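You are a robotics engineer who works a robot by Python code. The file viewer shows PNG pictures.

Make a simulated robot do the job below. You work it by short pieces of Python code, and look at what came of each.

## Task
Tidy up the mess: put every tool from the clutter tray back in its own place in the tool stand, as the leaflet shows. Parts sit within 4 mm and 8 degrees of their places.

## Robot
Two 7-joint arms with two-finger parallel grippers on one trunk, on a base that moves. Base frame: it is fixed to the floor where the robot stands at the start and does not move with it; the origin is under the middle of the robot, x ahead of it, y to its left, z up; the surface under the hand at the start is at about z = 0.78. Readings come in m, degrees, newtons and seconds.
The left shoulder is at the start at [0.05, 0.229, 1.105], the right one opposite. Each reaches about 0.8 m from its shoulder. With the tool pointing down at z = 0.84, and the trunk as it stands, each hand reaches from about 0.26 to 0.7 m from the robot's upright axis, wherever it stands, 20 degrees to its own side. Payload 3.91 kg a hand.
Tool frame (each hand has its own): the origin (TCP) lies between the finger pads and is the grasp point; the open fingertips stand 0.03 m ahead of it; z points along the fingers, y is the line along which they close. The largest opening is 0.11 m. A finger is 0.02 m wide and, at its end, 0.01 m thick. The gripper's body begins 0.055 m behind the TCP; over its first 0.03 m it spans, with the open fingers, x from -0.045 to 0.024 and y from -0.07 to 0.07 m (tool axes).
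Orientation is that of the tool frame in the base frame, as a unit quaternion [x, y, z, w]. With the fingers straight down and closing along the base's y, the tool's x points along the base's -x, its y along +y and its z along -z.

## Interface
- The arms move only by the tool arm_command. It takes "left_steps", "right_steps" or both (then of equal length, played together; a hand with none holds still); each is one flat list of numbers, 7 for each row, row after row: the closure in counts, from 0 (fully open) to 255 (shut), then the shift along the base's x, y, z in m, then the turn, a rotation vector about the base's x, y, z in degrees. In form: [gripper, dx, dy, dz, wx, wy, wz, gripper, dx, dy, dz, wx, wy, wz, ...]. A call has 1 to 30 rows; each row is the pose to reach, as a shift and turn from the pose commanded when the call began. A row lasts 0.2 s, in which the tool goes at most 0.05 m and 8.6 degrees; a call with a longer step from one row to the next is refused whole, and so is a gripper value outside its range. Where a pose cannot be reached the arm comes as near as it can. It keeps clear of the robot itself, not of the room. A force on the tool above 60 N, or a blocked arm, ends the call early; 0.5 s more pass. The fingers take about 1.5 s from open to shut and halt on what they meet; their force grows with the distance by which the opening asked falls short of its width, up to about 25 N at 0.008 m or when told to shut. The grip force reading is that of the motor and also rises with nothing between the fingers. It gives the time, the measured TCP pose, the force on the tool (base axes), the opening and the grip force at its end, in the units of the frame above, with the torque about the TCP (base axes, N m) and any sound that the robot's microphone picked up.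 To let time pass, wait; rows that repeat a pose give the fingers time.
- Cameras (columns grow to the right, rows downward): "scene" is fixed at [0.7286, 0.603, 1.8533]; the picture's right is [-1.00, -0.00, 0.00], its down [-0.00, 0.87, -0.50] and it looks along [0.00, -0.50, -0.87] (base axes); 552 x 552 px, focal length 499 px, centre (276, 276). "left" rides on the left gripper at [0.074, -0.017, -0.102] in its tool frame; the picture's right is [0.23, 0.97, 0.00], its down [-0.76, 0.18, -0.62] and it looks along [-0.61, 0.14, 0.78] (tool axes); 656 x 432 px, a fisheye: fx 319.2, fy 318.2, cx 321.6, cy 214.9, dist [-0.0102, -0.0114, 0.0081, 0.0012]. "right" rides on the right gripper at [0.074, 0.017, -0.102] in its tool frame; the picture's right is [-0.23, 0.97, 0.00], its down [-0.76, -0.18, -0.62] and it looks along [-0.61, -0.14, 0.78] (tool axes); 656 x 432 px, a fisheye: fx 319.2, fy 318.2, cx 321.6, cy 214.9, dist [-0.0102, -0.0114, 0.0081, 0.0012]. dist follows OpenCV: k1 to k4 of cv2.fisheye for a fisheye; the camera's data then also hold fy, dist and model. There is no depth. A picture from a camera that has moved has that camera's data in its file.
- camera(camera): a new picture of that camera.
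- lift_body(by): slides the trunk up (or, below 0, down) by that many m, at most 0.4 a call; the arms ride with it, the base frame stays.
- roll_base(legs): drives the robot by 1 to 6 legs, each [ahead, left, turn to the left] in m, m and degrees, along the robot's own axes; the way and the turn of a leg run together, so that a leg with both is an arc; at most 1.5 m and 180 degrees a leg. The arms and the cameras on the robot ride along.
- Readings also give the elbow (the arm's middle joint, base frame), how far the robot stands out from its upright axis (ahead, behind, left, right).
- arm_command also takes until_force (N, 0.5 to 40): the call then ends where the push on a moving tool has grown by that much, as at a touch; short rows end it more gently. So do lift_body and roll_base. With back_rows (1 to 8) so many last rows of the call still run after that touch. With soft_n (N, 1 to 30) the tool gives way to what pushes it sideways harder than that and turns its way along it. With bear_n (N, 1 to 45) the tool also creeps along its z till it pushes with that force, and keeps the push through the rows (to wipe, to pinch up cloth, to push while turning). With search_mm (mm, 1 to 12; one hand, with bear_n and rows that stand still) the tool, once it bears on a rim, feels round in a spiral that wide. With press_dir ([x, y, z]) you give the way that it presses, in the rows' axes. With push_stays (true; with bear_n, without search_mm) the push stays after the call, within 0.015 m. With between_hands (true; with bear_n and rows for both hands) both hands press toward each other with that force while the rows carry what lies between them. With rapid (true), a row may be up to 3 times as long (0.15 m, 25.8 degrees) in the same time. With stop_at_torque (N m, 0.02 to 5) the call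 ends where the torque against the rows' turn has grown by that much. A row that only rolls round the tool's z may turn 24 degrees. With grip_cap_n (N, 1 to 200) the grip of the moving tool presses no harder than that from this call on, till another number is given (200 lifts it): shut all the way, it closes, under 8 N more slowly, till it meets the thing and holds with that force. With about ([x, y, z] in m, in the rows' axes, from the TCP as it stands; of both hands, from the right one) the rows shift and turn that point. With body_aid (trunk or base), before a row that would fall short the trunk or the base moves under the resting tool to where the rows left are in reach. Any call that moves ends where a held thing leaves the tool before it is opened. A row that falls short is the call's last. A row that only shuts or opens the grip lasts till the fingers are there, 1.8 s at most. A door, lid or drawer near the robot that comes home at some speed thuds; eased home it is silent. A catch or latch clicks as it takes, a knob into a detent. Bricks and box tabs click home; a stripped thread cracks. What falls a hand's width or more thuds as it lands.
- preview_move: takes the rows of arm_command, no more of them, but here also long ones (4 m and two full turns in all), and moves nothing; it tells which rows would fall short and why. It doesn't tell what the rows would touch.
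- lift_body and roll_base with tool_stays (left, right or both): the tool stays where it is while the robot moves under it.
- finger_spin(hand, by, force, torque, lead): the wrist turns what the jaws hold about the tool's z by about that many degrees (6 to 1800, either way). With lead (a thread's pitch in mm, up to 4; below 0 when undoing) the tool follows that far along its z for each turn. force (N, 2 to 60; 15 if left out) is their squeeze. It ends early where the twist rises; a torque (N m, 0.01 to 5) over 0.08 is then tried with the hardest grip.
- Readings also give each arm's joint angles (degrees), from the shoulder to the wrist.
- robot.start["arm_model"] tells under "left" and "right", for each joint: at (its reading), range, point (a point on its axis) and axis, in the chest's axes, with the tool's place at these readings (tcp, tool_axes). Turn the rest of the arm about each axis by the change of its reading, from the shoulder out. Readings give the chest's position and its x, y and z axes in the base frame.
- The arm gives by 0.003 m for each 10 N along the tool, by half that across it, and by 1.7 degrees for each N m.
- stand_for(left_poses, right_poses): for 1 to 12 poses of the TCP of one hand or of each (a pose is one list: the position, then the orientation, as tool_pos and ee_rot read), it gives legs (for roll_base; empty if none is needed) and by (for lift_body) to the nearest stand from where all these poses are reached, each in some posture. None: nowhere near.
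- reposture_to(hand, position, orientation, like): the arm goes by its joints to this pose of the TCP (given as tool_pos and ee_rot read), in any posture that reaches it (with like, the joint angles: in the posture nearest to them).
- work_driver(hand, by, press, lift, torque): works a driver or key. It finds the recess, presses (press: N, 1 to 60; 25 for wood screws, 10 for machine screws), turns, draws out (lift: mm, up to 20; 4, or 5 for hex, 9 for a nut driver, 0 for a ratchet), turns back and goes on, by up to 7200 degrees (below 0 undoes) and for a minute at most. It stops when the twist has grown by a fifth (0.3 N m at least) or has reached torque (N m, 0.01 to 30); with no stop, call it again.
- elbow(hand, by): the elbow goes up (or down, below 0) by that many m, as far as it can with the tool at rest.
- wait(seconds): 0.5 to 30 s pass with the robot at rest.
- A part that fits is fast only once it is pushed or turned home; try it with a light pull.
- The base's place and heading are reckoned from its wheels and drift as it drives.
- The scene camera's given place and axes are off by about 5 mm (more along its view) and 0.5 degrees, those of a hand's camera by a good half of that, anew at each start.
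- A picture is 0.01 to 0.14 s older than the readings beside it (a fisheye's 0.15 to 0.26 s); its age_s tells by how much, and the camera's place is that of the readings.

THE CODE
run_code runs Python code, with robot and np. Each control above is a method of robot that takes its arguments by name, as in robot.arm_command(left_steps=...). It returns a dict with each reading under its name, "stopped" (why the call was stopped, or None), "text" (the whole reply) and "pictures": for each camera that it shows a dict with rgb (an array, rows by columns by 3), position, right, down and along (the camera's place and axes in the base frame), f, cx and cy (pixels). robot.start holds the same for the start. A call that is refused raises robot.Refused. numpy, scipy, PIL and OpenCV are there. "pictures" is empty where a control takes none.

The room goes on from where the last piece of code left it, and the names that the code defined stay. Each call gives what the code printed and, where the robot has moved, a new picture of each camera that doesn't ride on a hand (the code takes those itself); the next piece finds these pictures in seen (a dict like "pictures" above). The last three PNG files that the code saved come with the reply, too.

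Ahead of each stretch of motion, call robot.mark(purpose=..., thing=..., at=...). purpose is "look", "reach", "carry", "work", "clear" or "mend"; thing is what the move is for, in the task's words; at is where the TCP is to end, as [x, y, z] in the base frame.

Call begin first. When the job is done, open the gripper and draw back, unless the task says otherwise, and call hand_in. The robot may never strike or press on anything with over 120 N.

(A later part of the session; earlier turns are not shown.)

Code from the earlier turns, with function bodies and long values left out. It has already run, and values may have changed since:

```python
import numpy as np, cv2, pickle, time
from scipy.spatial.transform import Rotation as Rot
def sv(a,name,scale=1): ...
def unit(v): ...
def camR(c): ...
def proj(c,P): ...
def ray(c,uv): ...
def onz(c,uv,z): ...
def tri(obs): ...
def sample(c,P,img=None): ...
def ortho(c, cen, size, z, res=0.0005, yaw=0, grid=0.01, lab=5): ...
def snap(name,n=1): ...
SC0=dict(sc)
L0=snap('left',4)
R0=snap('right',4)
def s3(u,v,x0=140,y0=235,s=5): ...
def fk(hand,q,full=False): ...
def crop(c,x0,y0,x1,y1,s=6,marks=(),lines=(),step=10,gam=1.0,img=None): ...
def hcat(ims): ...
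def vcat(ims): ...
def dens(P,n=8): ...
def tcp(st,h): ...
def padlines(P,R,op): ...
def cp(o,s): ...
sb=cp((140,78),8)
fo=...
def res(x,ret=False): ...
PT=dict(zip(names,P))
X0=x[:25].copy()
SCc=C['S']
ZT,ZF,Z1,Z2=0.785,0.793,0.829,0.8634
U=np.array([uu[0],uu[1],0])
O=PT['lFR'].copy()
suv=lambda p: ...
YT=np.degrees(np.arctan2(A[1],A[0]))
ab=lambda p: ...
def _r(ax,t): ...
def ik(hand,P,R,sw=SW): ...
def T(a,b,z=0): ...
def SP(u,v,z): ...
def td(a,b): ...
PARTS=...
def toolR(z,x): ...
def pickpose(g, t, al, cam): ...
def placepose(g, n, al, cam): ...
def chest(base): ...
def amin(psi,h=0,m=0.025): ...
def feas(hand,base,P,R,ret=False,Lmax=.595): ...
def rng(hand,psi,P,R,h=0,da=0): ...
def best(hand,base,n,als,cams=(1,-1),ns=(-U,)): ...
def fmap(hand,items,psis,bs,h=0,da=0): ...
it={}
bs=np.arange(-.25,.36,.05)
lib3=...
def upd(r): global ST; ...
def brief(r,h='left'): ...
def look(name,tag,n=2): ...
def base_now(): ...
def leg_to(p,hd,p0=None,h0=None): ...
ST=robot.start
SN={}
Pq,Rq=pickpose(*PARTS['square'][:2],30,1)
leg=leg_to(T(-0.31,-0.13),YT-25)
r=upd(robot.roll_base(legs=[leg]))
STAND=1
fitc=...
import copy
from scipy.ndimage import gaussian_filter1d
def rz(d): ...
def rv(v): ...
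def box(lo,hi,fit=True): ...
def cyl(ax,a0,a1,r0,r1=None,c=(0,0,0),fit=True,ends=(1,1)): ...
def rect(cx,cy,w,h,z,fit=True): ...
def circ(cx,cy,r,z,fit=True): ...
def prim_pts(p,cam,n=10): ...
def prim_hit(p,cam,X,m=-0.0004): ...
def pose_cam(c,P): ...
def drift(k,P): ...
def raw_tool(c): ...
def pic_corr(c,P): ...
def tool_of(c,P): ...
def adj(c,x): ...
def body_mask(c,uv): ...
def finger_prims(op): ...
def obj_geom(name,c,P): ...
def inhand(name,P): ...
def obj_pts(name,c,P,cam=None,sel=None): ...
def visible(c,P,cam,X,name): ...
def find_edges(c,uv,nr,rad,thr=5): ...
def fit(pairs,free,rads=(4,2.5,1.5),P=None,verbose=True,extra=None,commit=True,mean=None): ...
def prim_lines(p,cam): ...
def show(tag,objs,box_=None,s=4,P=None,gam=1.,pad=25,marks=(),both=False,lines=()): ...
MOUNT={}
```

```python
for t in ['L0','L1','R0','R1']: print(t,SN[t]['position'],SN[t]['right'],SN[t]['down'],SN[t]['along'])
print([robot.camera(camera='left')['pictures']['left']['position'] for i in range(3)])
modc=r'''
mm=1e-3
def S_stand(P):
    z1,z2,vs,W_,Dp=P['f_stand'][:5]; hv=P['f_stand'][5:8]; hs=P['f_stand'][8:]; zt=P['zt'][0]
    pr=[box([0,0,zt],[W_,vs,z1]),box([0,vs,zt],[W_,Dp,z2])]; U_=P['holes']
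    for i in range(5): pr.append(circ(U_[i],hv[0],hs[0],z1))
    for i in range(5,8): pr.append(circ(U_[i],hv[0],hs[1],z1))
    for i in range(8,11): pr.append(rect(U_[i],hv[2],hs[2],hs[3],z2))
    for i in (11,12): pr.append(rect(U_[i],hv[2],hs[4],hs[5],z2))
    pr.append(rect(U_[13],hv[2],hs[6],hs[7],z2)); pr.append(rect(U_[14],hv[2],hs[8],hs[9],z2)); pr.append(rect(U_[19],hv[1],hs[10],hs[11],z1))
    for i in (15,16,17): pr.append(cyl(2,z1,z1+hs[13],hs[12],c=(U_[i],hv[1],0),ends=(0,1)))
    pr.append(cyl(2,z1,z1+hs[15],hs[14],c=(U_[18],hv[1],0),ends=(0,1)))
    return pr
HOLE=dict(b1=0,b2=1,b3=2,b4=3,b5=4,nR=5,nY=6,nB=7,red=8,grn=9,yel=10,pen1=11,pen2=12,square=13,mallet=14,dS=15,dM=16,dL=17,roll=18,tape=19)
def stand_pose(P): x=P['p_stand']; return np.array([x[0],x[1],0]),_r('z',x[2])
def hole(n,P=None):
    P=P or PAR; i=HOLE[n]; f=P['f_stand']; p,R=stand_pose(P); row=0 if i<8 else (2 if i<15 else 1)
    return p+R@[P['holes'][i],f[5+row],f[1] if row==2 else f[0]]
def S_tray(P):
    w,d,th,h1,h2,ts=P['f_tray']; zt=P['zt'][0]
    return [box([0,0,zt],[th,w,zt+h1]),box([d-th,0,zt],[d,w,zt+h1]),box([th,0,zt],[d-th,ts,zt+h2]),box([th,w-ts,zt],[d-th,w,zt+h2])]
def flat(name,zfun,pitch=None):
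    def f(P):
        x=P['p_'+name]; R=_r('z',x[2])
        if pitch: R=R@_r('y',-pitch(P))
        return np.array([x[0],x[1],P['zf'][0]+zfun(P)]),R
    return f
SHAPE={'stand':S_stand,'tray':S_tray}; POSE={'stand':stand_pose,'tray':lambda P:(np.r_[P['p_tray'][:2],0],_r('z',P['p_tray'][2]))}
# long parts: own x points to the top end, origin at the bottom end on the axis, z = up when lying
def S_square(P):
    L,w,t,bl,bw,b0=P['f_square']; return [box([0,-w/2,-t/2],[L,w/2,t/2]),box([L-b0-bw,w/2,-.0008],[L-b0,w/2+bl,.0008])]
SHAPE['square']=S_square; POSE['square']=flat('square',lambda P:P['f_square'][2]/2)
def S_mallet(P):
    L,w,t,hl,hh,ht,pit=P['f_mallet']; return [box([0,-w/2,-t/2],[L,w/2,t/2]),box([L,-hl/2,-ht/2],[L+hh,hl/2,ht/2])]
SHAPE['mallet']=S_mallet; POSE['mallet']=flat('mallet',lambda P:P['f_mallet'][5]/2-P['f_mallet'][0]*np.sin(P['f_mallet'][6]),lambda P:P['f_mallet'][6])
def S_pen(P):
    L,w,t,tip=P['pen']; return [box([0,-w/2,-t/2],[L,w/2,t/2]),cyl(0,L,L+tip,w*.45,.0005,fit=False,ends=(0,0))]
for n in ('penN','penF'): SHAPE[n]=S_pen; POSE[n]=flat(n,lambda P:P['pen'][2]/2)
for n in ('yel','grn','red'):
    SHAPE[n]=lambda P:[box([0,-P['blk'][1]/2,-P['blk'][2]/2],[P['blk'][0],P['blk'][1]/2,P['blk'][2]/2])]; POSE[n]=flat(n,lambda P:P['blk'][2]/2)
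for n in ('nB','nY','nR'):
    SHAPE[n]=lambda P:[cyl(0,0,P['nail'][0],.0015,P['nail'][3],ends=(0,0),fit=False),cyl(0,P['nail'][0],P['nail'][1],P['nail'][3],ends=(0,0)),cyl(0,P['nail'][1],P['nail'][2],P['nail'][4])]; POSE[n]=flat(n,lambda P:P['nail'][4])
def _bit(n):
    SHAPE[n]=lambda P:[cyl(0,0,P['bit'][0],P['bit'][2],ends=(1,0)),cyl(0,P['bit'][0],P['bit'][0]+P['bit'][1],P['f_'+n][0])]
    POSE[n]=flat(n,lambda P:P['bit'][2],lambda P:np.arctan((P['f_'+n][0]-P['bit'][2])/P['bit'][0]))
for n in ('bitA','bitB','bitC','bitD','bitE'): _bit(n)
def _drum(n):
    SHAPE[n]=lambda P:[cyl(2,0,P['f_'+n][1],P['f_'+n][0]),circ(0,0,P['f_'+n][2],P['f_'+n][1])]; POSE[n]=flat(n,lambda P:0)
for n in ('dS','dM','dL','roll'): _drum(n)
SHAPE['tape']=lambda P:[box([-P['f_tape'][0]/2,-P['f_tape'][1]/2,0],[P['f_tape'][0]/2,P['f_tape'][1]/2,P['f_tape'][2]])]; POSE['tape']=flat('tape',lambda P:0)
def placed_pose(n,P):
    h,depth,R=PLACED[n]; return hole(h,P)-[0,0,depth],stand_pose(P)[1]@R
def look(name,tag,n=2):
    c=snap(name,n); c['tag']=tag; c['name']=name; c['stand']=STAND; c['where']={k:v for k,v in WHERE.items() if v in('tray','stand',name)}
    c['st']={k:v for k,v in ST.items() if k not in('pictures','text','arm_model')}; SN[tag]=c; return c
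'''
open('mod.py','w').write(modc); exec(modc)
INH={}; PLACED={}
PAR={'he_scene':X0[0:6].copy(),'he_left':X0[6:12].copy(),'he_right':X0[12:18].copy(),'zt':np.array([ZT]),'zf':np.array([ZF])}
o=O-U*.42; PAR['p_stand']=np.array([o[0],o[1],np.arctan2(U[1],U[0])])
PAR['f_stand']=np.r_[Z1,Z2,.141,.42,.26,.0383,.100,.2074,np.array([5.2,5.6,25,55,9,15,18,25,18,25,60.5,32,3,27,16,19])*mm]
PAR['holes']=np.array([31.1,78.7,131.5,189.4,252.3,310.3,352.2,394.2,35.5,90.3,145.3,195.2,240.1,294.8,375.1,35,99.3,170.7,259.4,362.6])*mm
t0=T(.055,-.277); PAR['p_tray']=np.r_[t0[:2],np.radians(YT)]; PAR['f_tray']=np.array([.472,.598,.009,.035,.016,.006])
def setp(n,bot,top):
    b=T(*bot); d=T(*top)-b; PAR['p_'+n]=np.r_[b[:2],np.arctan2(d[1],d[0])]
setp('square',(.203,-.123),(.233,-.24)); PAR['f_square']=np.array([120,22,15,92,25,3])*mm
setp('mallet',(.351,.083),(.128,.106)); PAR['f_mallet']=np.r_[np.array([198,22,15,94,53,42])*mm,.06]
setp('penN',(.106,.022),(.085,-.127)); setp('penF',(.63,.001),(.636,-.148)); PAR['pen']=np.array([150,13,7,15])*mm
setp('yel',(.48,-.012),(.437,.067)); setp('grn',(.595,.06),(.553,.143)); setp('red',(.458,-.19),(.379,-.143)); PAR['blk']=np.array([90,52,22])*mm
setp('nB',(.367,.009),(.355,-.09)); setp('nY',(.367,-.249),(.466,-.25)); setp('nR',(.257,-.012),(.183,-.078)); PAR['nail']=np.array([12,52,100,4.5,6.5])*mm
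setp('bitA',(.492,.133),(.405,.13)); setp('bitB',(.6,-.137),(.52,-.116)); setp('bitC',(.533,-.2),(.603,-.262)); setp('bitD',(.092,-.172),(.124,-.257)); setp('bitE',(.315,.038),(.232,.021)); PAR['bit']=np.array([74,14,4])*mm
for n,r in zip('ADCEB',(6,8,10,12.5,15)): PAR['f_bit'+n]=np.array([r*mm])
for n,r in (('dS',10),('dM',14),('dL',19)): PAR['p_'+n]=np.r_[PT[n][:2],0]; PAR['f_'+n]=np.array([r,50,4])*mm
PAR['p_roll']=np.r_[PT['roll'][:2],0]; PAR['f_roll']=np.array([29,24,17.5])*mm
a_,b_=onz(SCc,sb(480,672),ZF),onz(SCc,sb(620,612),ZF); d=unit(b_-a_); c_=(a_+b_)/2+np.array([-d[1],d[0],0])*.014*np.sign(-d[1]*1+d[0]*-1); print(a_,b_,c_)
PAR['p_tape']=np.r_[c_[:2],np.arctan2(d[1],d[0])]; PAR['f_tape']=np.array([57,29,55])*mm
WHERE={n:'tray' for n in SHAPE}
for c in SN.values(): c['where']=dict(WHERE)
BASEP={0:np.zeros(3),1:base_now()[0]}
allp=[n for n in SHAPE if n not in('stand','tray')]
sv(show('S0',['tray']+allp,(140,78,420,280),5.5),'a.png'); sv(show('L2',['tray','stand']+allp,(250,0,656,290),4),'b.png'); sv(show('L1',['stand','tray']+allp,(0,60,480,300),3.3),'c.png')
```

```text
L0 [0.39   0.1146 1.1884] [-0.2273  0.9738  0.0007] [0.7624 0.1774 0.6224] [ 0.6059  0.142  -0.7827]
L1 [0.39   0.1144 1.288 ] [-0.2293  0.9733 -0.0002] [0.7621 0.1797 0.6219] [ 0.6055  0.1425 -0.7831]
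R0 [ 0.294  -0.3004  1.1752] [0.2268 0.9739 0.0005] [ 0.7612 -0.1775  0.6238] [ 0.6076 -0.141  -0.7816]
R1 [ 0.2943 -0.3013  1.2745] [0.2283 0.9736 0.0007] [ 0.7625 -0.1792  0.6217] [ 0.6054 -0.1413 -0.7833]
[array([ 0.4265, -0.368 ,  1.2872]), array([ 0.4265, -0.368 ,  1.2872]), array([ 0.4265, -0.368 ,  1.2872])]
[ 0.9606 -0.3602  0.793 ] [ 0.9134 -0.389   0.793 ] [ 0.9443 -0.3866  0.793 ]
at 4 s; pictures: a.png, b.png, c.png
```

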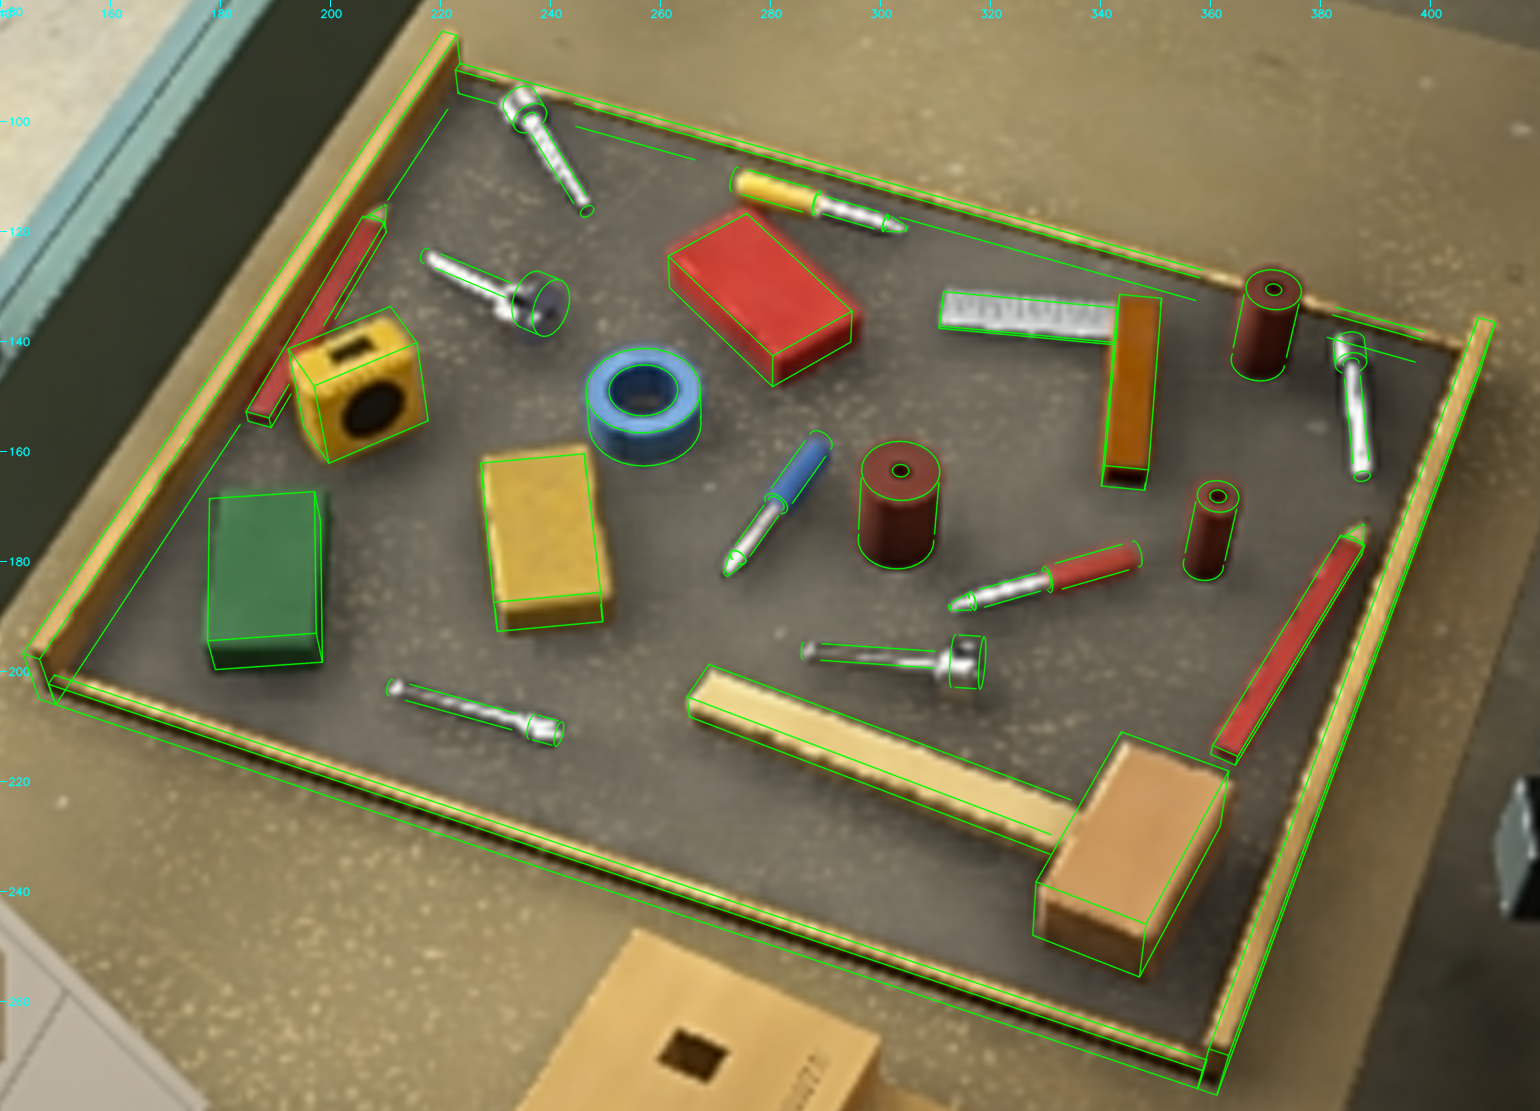

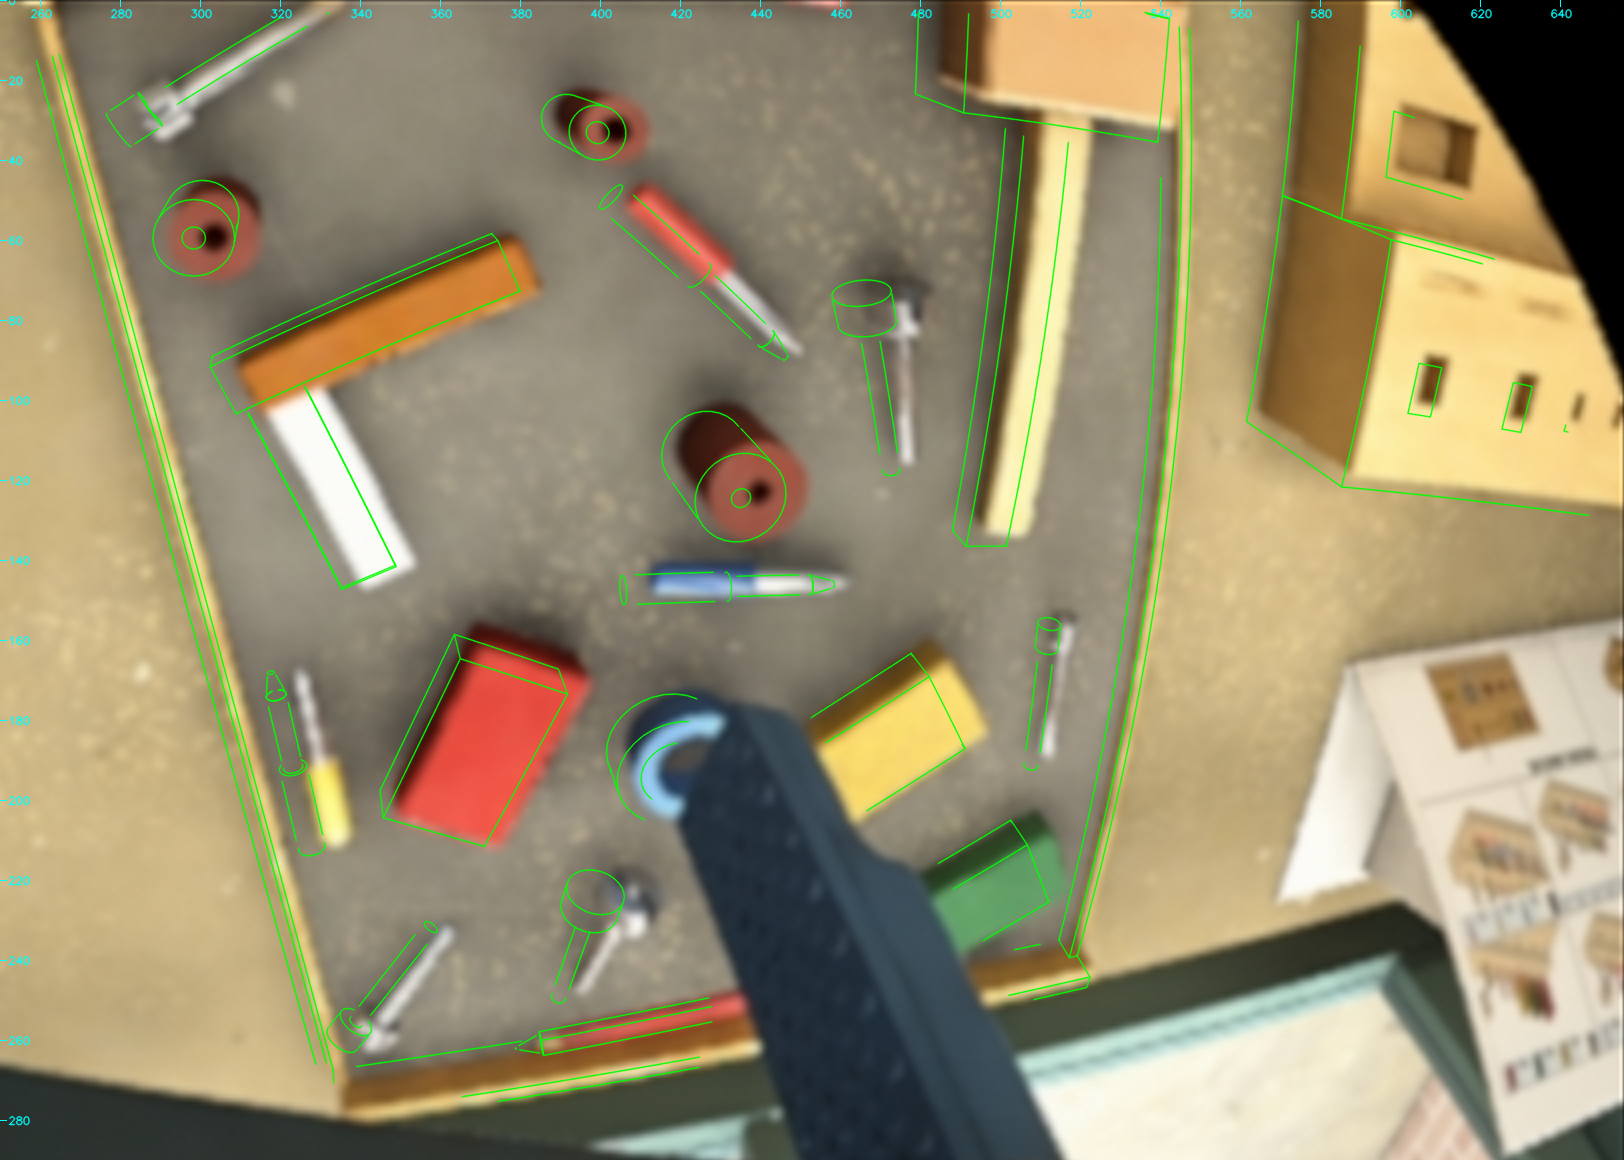

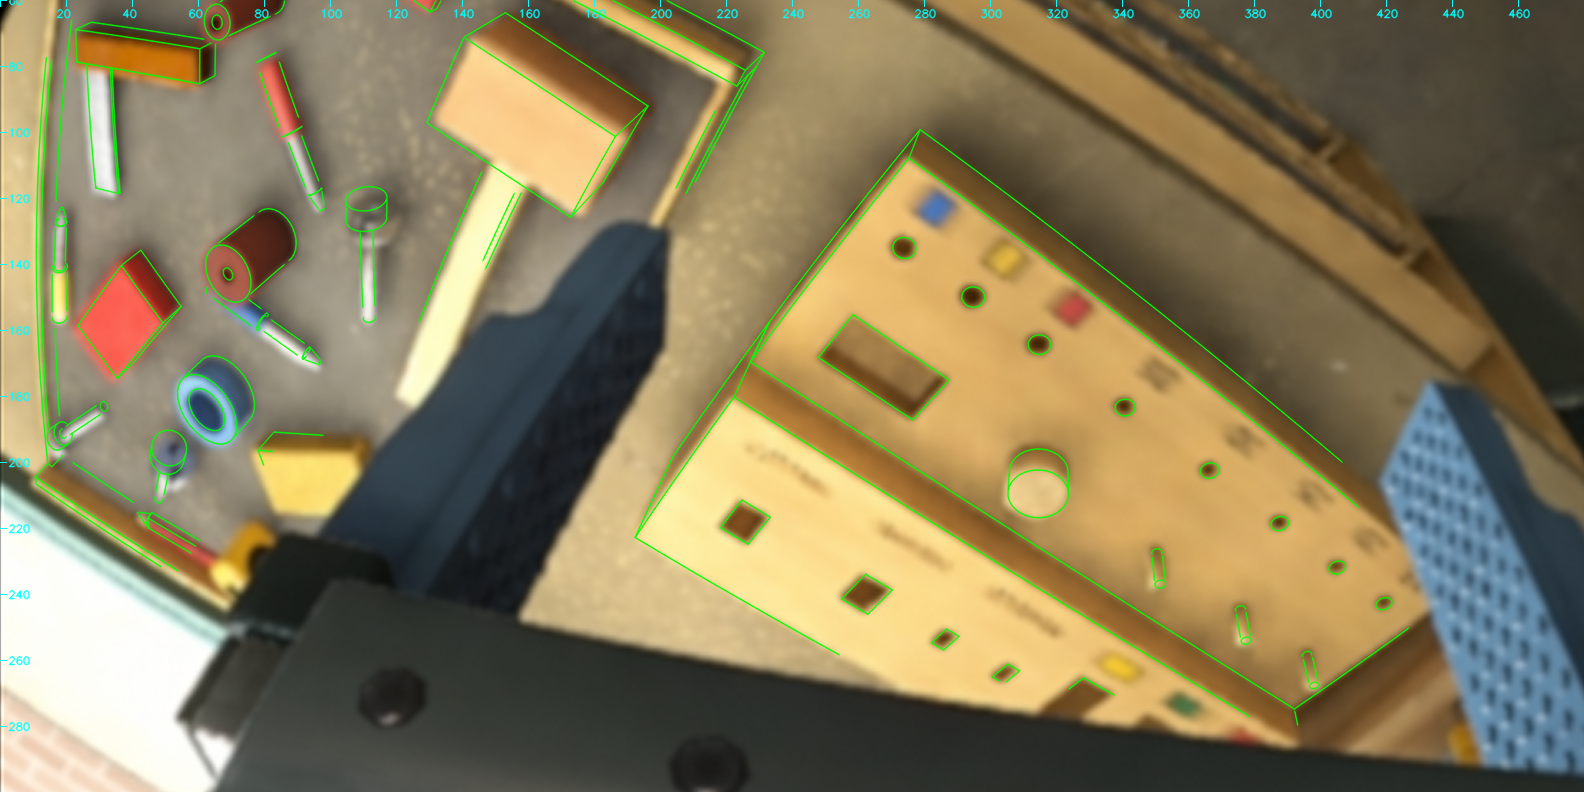

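```python
t2=r'''
def S_tray(P):
    w,d,th,h1,h2,ts=P['f_tray']; z=P['zf'][0]
    return [box([0,0,z],[th,w,z+h1]),box([d-th,0,z],[d,w,z+h1]),box([th,0,z],[d-th,ts,z+h2],fit=False),box([th,w-ts,z],[d-th,w,z+h2],fit=False)]
SHAPE['tray']=S_tray
'''
exec(t2); open('mod.py','a').write(t2)
PAR['f_tray']=np.array([.472,.598,.009,.025,.006,.006])
good=['square','dM','dS','dL','red','yel','grn','roll','nB','nY','nR','penN','mallet','stand']
t=time.time()
PAR['D1']=np.zeros(3)
fit([(g,n) for g in('L2','R2') for n in good],{'D1':[.02,.02,.03]},rads=(8,6,4,2.5))
tags=['S0','L0','R0','L1','R1','L2','R2']
free={'D1':[.02,.02,.03],'he_scene':[.004,.004,.008,.007,.007,.007],'he_left':[.0022]*3+[.004]*3,'he_right':[.0022]*3+[.004]*3,'zt':.003,'zf':.003,'p_stand':.005,'f_stand':.002,'holes':.001,'p_tray':.005,'f_tray':.004,
 'f_square':.003,'f_mallet':[.003]*6+[.03],'pen':[.003,.002,.002,0],'blk':.003,'nail':[0,.003,.003,.001,.001],'f_tape':.003}
for n in ('dS','dM','dL','roll'): free['f_'+n]=.002
fitp=[n for n in allp if not n.startswith('bit')]
for n in fitp: free['p_'+n]=[.004,.004,0 if n in('dS','dM','dL','roll') else .06]
for g in tags[1:]: free['e_'+g]=[.0005]*3+[.0012]*3
HE0={'he_scene':np.zeros(6),'he_left':np.zeros(6),'he_right':np.zeros(6)}
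def finger_res(P):
    r=[]; tz,hw,ho=P['fing']
    for k,tg in (('L','L0'),('R','R0')):
        c=SN[tg]; cam=pose_cam(c,P); p,R=tool_of(c,P)
        for sx,sy,uv in fo[k]: r+=list((proj(cam,p+R@[sx*hw,sy*ho,tz])-uv)/0.7)
    return r
PAR['fing']=np.array([.026,.0097,.056]); free['fing']=[.004,.0005,.0006]
fit([(g,n) for g in tags for n in fitp+['stand','tray']],free,rads=(3,2.5,2,1.5),mean=dict(HE0,fing=np.array([.028,.01,.0555])),extra=finger_res,verbose=2)
print(time.time()-t)
sv(show('R0',['tray']+allp,(200,70,460,290),5.5),'a.png'); sv(show('L2',['tray','stand']+allp,(250,0,656,290),4),'b.png')
```

```text
L2/square n110 0.67; L2/dM n60 0.92; L2/dS n60 0.87; L2/dL n60 0.73; L2/red n80 1.31; L2/yel n46 1.59; L2/grn n41 1.22; L2/roll n25 0.45; L2/nB n58 1.17; L2/nY n58 1.43; L2/nR n60 0.67; L2/mallet n84 1.20; L2/stand n114 0.68; R2/square n127 0.20; R2/dM n60 0.79; R2/dS n22 0.73; R2/dL n31 0.86; R2/red n87 0.77; R2/yel n48 1.05; R2/roll n60 0.46; R2/nB n61 0.86; R2/nY n61 0.96; R2/nR n39 0.51; R2/penN n44 0.83
  D1 [ -0.   -2.2 -10.4] +- [0.1 0.3 0.5]
S0/square n139 0.22; S0/mallet n139 0.22; S0/penN n90 0.25; S0/penF n84 0.35; S0/yel n90 0.28; S0/grn n90 0.25; S0/red n90 0.22; S0/nB n61 0.27; S0/nY n61 0.17; S0/nR n59 0.25; S0/dS n57 0.15; S0/dM n60 0.16; S0/dL n58 0.11; S0/roll n57 0.16; S0/tape n88 0.19; S0/stand n614 0.12; S0/tray n177 0.16; L0/square n52 0.22; L0/mallet n88 0.32; L0/penN n74 0.34; L0/penF n35 0.43; L0/yel n20 0.28; L0/red n79 0.16; L0/nB n42 0.34; L0/nR n60 0.25; L0/dS n60 0.23; L0/dL n60 0.18; L0/roll n58 0.26; L0/tape n12 0.40; L0/stand n294 0.14; L0/tray n64 0.26; R0/square n130 0.24; R0/mallet n18 0.14; R0/penN n65 0.20; R0/red n16 0.50; R0/nY n18 0.71; R0/nR n39 0.37; R0/dS n60 0.24; R0/dM n59 0.11; R0/dL n25 0.14; R0/stand n441 0.14; R0/tray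 n68 0.12; L1/square n120 0.18; L1/mallet n100 0.25; L1/penN n83 0.24; L1/penF n34 0.43; L1/yel n27 0.26; L1/red n90 0.17; L1/nB n48 0.41; L1/nY n60 0.33; L1/nR n64 0.23; L1/dS n59 0.26; L1/dM n9 0.31; L1/dL n60 0.20; L1/roll n59 0.22; L1/stand n515 0.18; L1/tray n93 0.50; R1/square n130 0.25; R1/mallet n59 0.13; R1/penN n90 0.39; R1/red n86 0.18; R1/nB n54 0.31; R1/nY n60 0.39; R1/nR n54 0.32; R1/dS n59 0.16; R1/dM n59 0.17; R1/dL n60 0.16; R1/roll n28 0.25; R1/stand n415 0.13; R1/tray n70 0.16; L2/square n108 0.19; L2/mallet n81 0.14; L2/penF n61 0.28; L2/yel n44 0.22; L2/grn n40 0.18; L2/red n80 0.20; L2/nB n59 0.37; L2/nY n60 0.39; L2/nR n59 0.29; L2/dS n60 0.17; L2/dM n59 0.23; L2/dL n60 0.22; L2/roll n26 0.28; L2/stand n120 0.12; L2/tray n28 0.51; R2/square n127 0.17; R2/penN n43 0.53; R2/penF n69 0.38; R2/yel n43 0.43; R2/red n82 0.13; R2/nB n56 0.28; R2/nY n61 0.52; R2/nR n38 0.23; R2/dS n24 0.19; R2/dM n60 0.08; R2/dL n36 0.22; R2/roll n59 0.19; R2/tape n65 0.16; R2/tray n60 0.34
  D1 [ -0.2  -1.7 -11.3] +- [0.8 0.9 1.2]
  he_scene [-0.1  1.8 -4.9 -7.5 -9.1 -4.2] +- [1.5 1.4 1.3 1.  1.1 1. ]
  he_left [ 1.   0.4 -0.8 -1.1  3.4  5.6] +- [0.2 0.8 0.8 1.1 1.  1. ]
  he_right [ 2.5  0.5  1.7  3.8 -3.6 -8.3] +- [0.2 0.8 0.9 1.2 1.  1. ]
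  zt [785.3] +- [1.]
  zf [793.2] +- [1.]
  p_stand [  752.2   458.9 -2047.6] +- [0.9 0.6 1.1]
  f_stand [829.1 862.9 141.8 420.4 260.1  38.3 100.  208.1   4.4   5.4  25.5  55.7   8.5  14.7  17.8  23.9  18.1  23.9  60.6  32.6   4.5  29.   16.7  19. ] +- [0.9 0.9 0.3 0.4 0.5 0.2 0.2 0.3 0.1 0.1 0.5 0.4 0.5 0.5 0.7 0.6 0.6 0.6 0.4 0.4 0.1 0.4 0.2 0.5]
  holes [ 30.5  78.4 131.3 189.3 252.3 310.1 352.2 394.1  35.3  90.3 145.4 195.5 240.3 295.2 375.2  34.5  99.8 169.9 260.3 362.3] +- [0.4 0.4 0.4 0.4 0.4 0.4 0.4 0.4 0.4 0.4 0.5 0.4 0.4 0.4 0.4 0.5 0.5 0.4 0.4 0.4]
  p_tray [ 362.3 -438.5 -371.5] +- [0.6 0.5 1.1]
  f_tray [468.4 598.4   9.9  25.1   6.    6. ] +- [0.5 0.7 0.2 0.3 4.  4. ]
  f_square [119.5  21.1  15.3  92.   24.2   1.2] +- [0.3 0.3 0.3 0.4 0.3 0.3]
  f_mallet [198.8  23.8  15.   95.4  55.4  39.7  60.5] +- [0.6 0.4 0.8 0.3 0.4 0.4 3.2]
  pen [147.   12.8   3.8  15. ] +- [0.3 0.3 0.3 0. ]
  blk [98.5 54.  21.7] +- [0.4 0.2 0.3]
  nail [12.  51.1 97.9  3.5  5.7] +- [0.  1.6 1.6 0.1 0.1]
  f_tape [57.7 28.4 51.7] +- [0.7 0.8 0.6]
  f_dS [11.8 48.9  4.5] +- [0.1 0.3 0.2]
  f_dM [15.9 48.9  4.8] +- [0.1 0.4 0.2]
  f_dL [20.7 48.6  4.4] +- [0.1 0.3 0.2]
  f_roll [29.1 22.7 17.7] +- [0.2 0.4 0.3]
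  p_square [  556.4  -346.2 -1679.2] +- [0.7 0.4 3.1]
  p_mallet [ 768.3 -205.1 2662.5] +- [0.8 0.6 2.1]
  p_penN [  517.9  -180.3 -2082.1] +- [0.6 0.4 3.1]
  p_penF [  997.   -388.7 -1875.1] +- [1.1 0.8 8.2]
  p_yel [ 855.1 -347.9 1747.9] +- [0.9 0.7 7.2]
  p_grn [ 986.5 -321.5 1648.4] +- [ 1.1  0.8 10. ]
  p_red [ 770.2 -505.4 2230.7] +- [0.8 0.6 4. ]
  p_nB [  762.   -282.9 -2110.2] +- [1.1 1.4 8.2]
  p_nY [ 662.6 -521.  -380.4] +- [1.7 0.9 7.5]
  p_nR [  647.6  -264.9 -2808.8] +- [1.6 0.7 6. ]
  p_dS [ 519.  -297.3    0. ] +- [0.6 0.4 0. ]
  p_dM [ 480.7 -435.8    0. ] +- [0.7 0.5 0. ]
  p_dL [ 671.9 -312.1    0. ] +- [0.7 0.4 0. ]
  p_roll [ 800.4 -388.9    0. ] +- [0.8 0.6 0. ]
  p_tape [  945.6  -383.6 -2605.8] +- [ 0.9  0.8 18.3]
  e_L0 [-0.1 -0.1 -0.  -0.4  0.3  0.1] +- [0.4 0.4 0.4 0.8 0.9 0.8]
  e_R0 [-0.  -0.3 -0.3 -0.2  0.7 -0.5] +- [0.4 0.4 0.4 0.8 0.9 0.8]
  e_L1 [ 0.  -0.   0.1  1.  -0.1 -0.8] +- [0.4 0.4 0.4 0.8 0.9 0.8]
  e_R1 [ 0.   0.6 -0.  -0.3 -0.1  1.5] +- [0.4 0.4 0.4 0.8 0.9 0.8]
  e_L2 [-0.2  0.1  0.1 -0.4  0.2  0.7] +- [0.4 0.5 0.4 0.9 1.  1. ]
  e_R2 [ 0.2 -0.1  0.2  0.1 -0.2 -1.3] +- [0.4 0.5 0.5 1.  0.9 0.9]
  fing [26.6  9.7 56.2] +- [1.3 0.1 0.4]
30.39537477493286
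at 4 s; pictures: a.png, b.png
```

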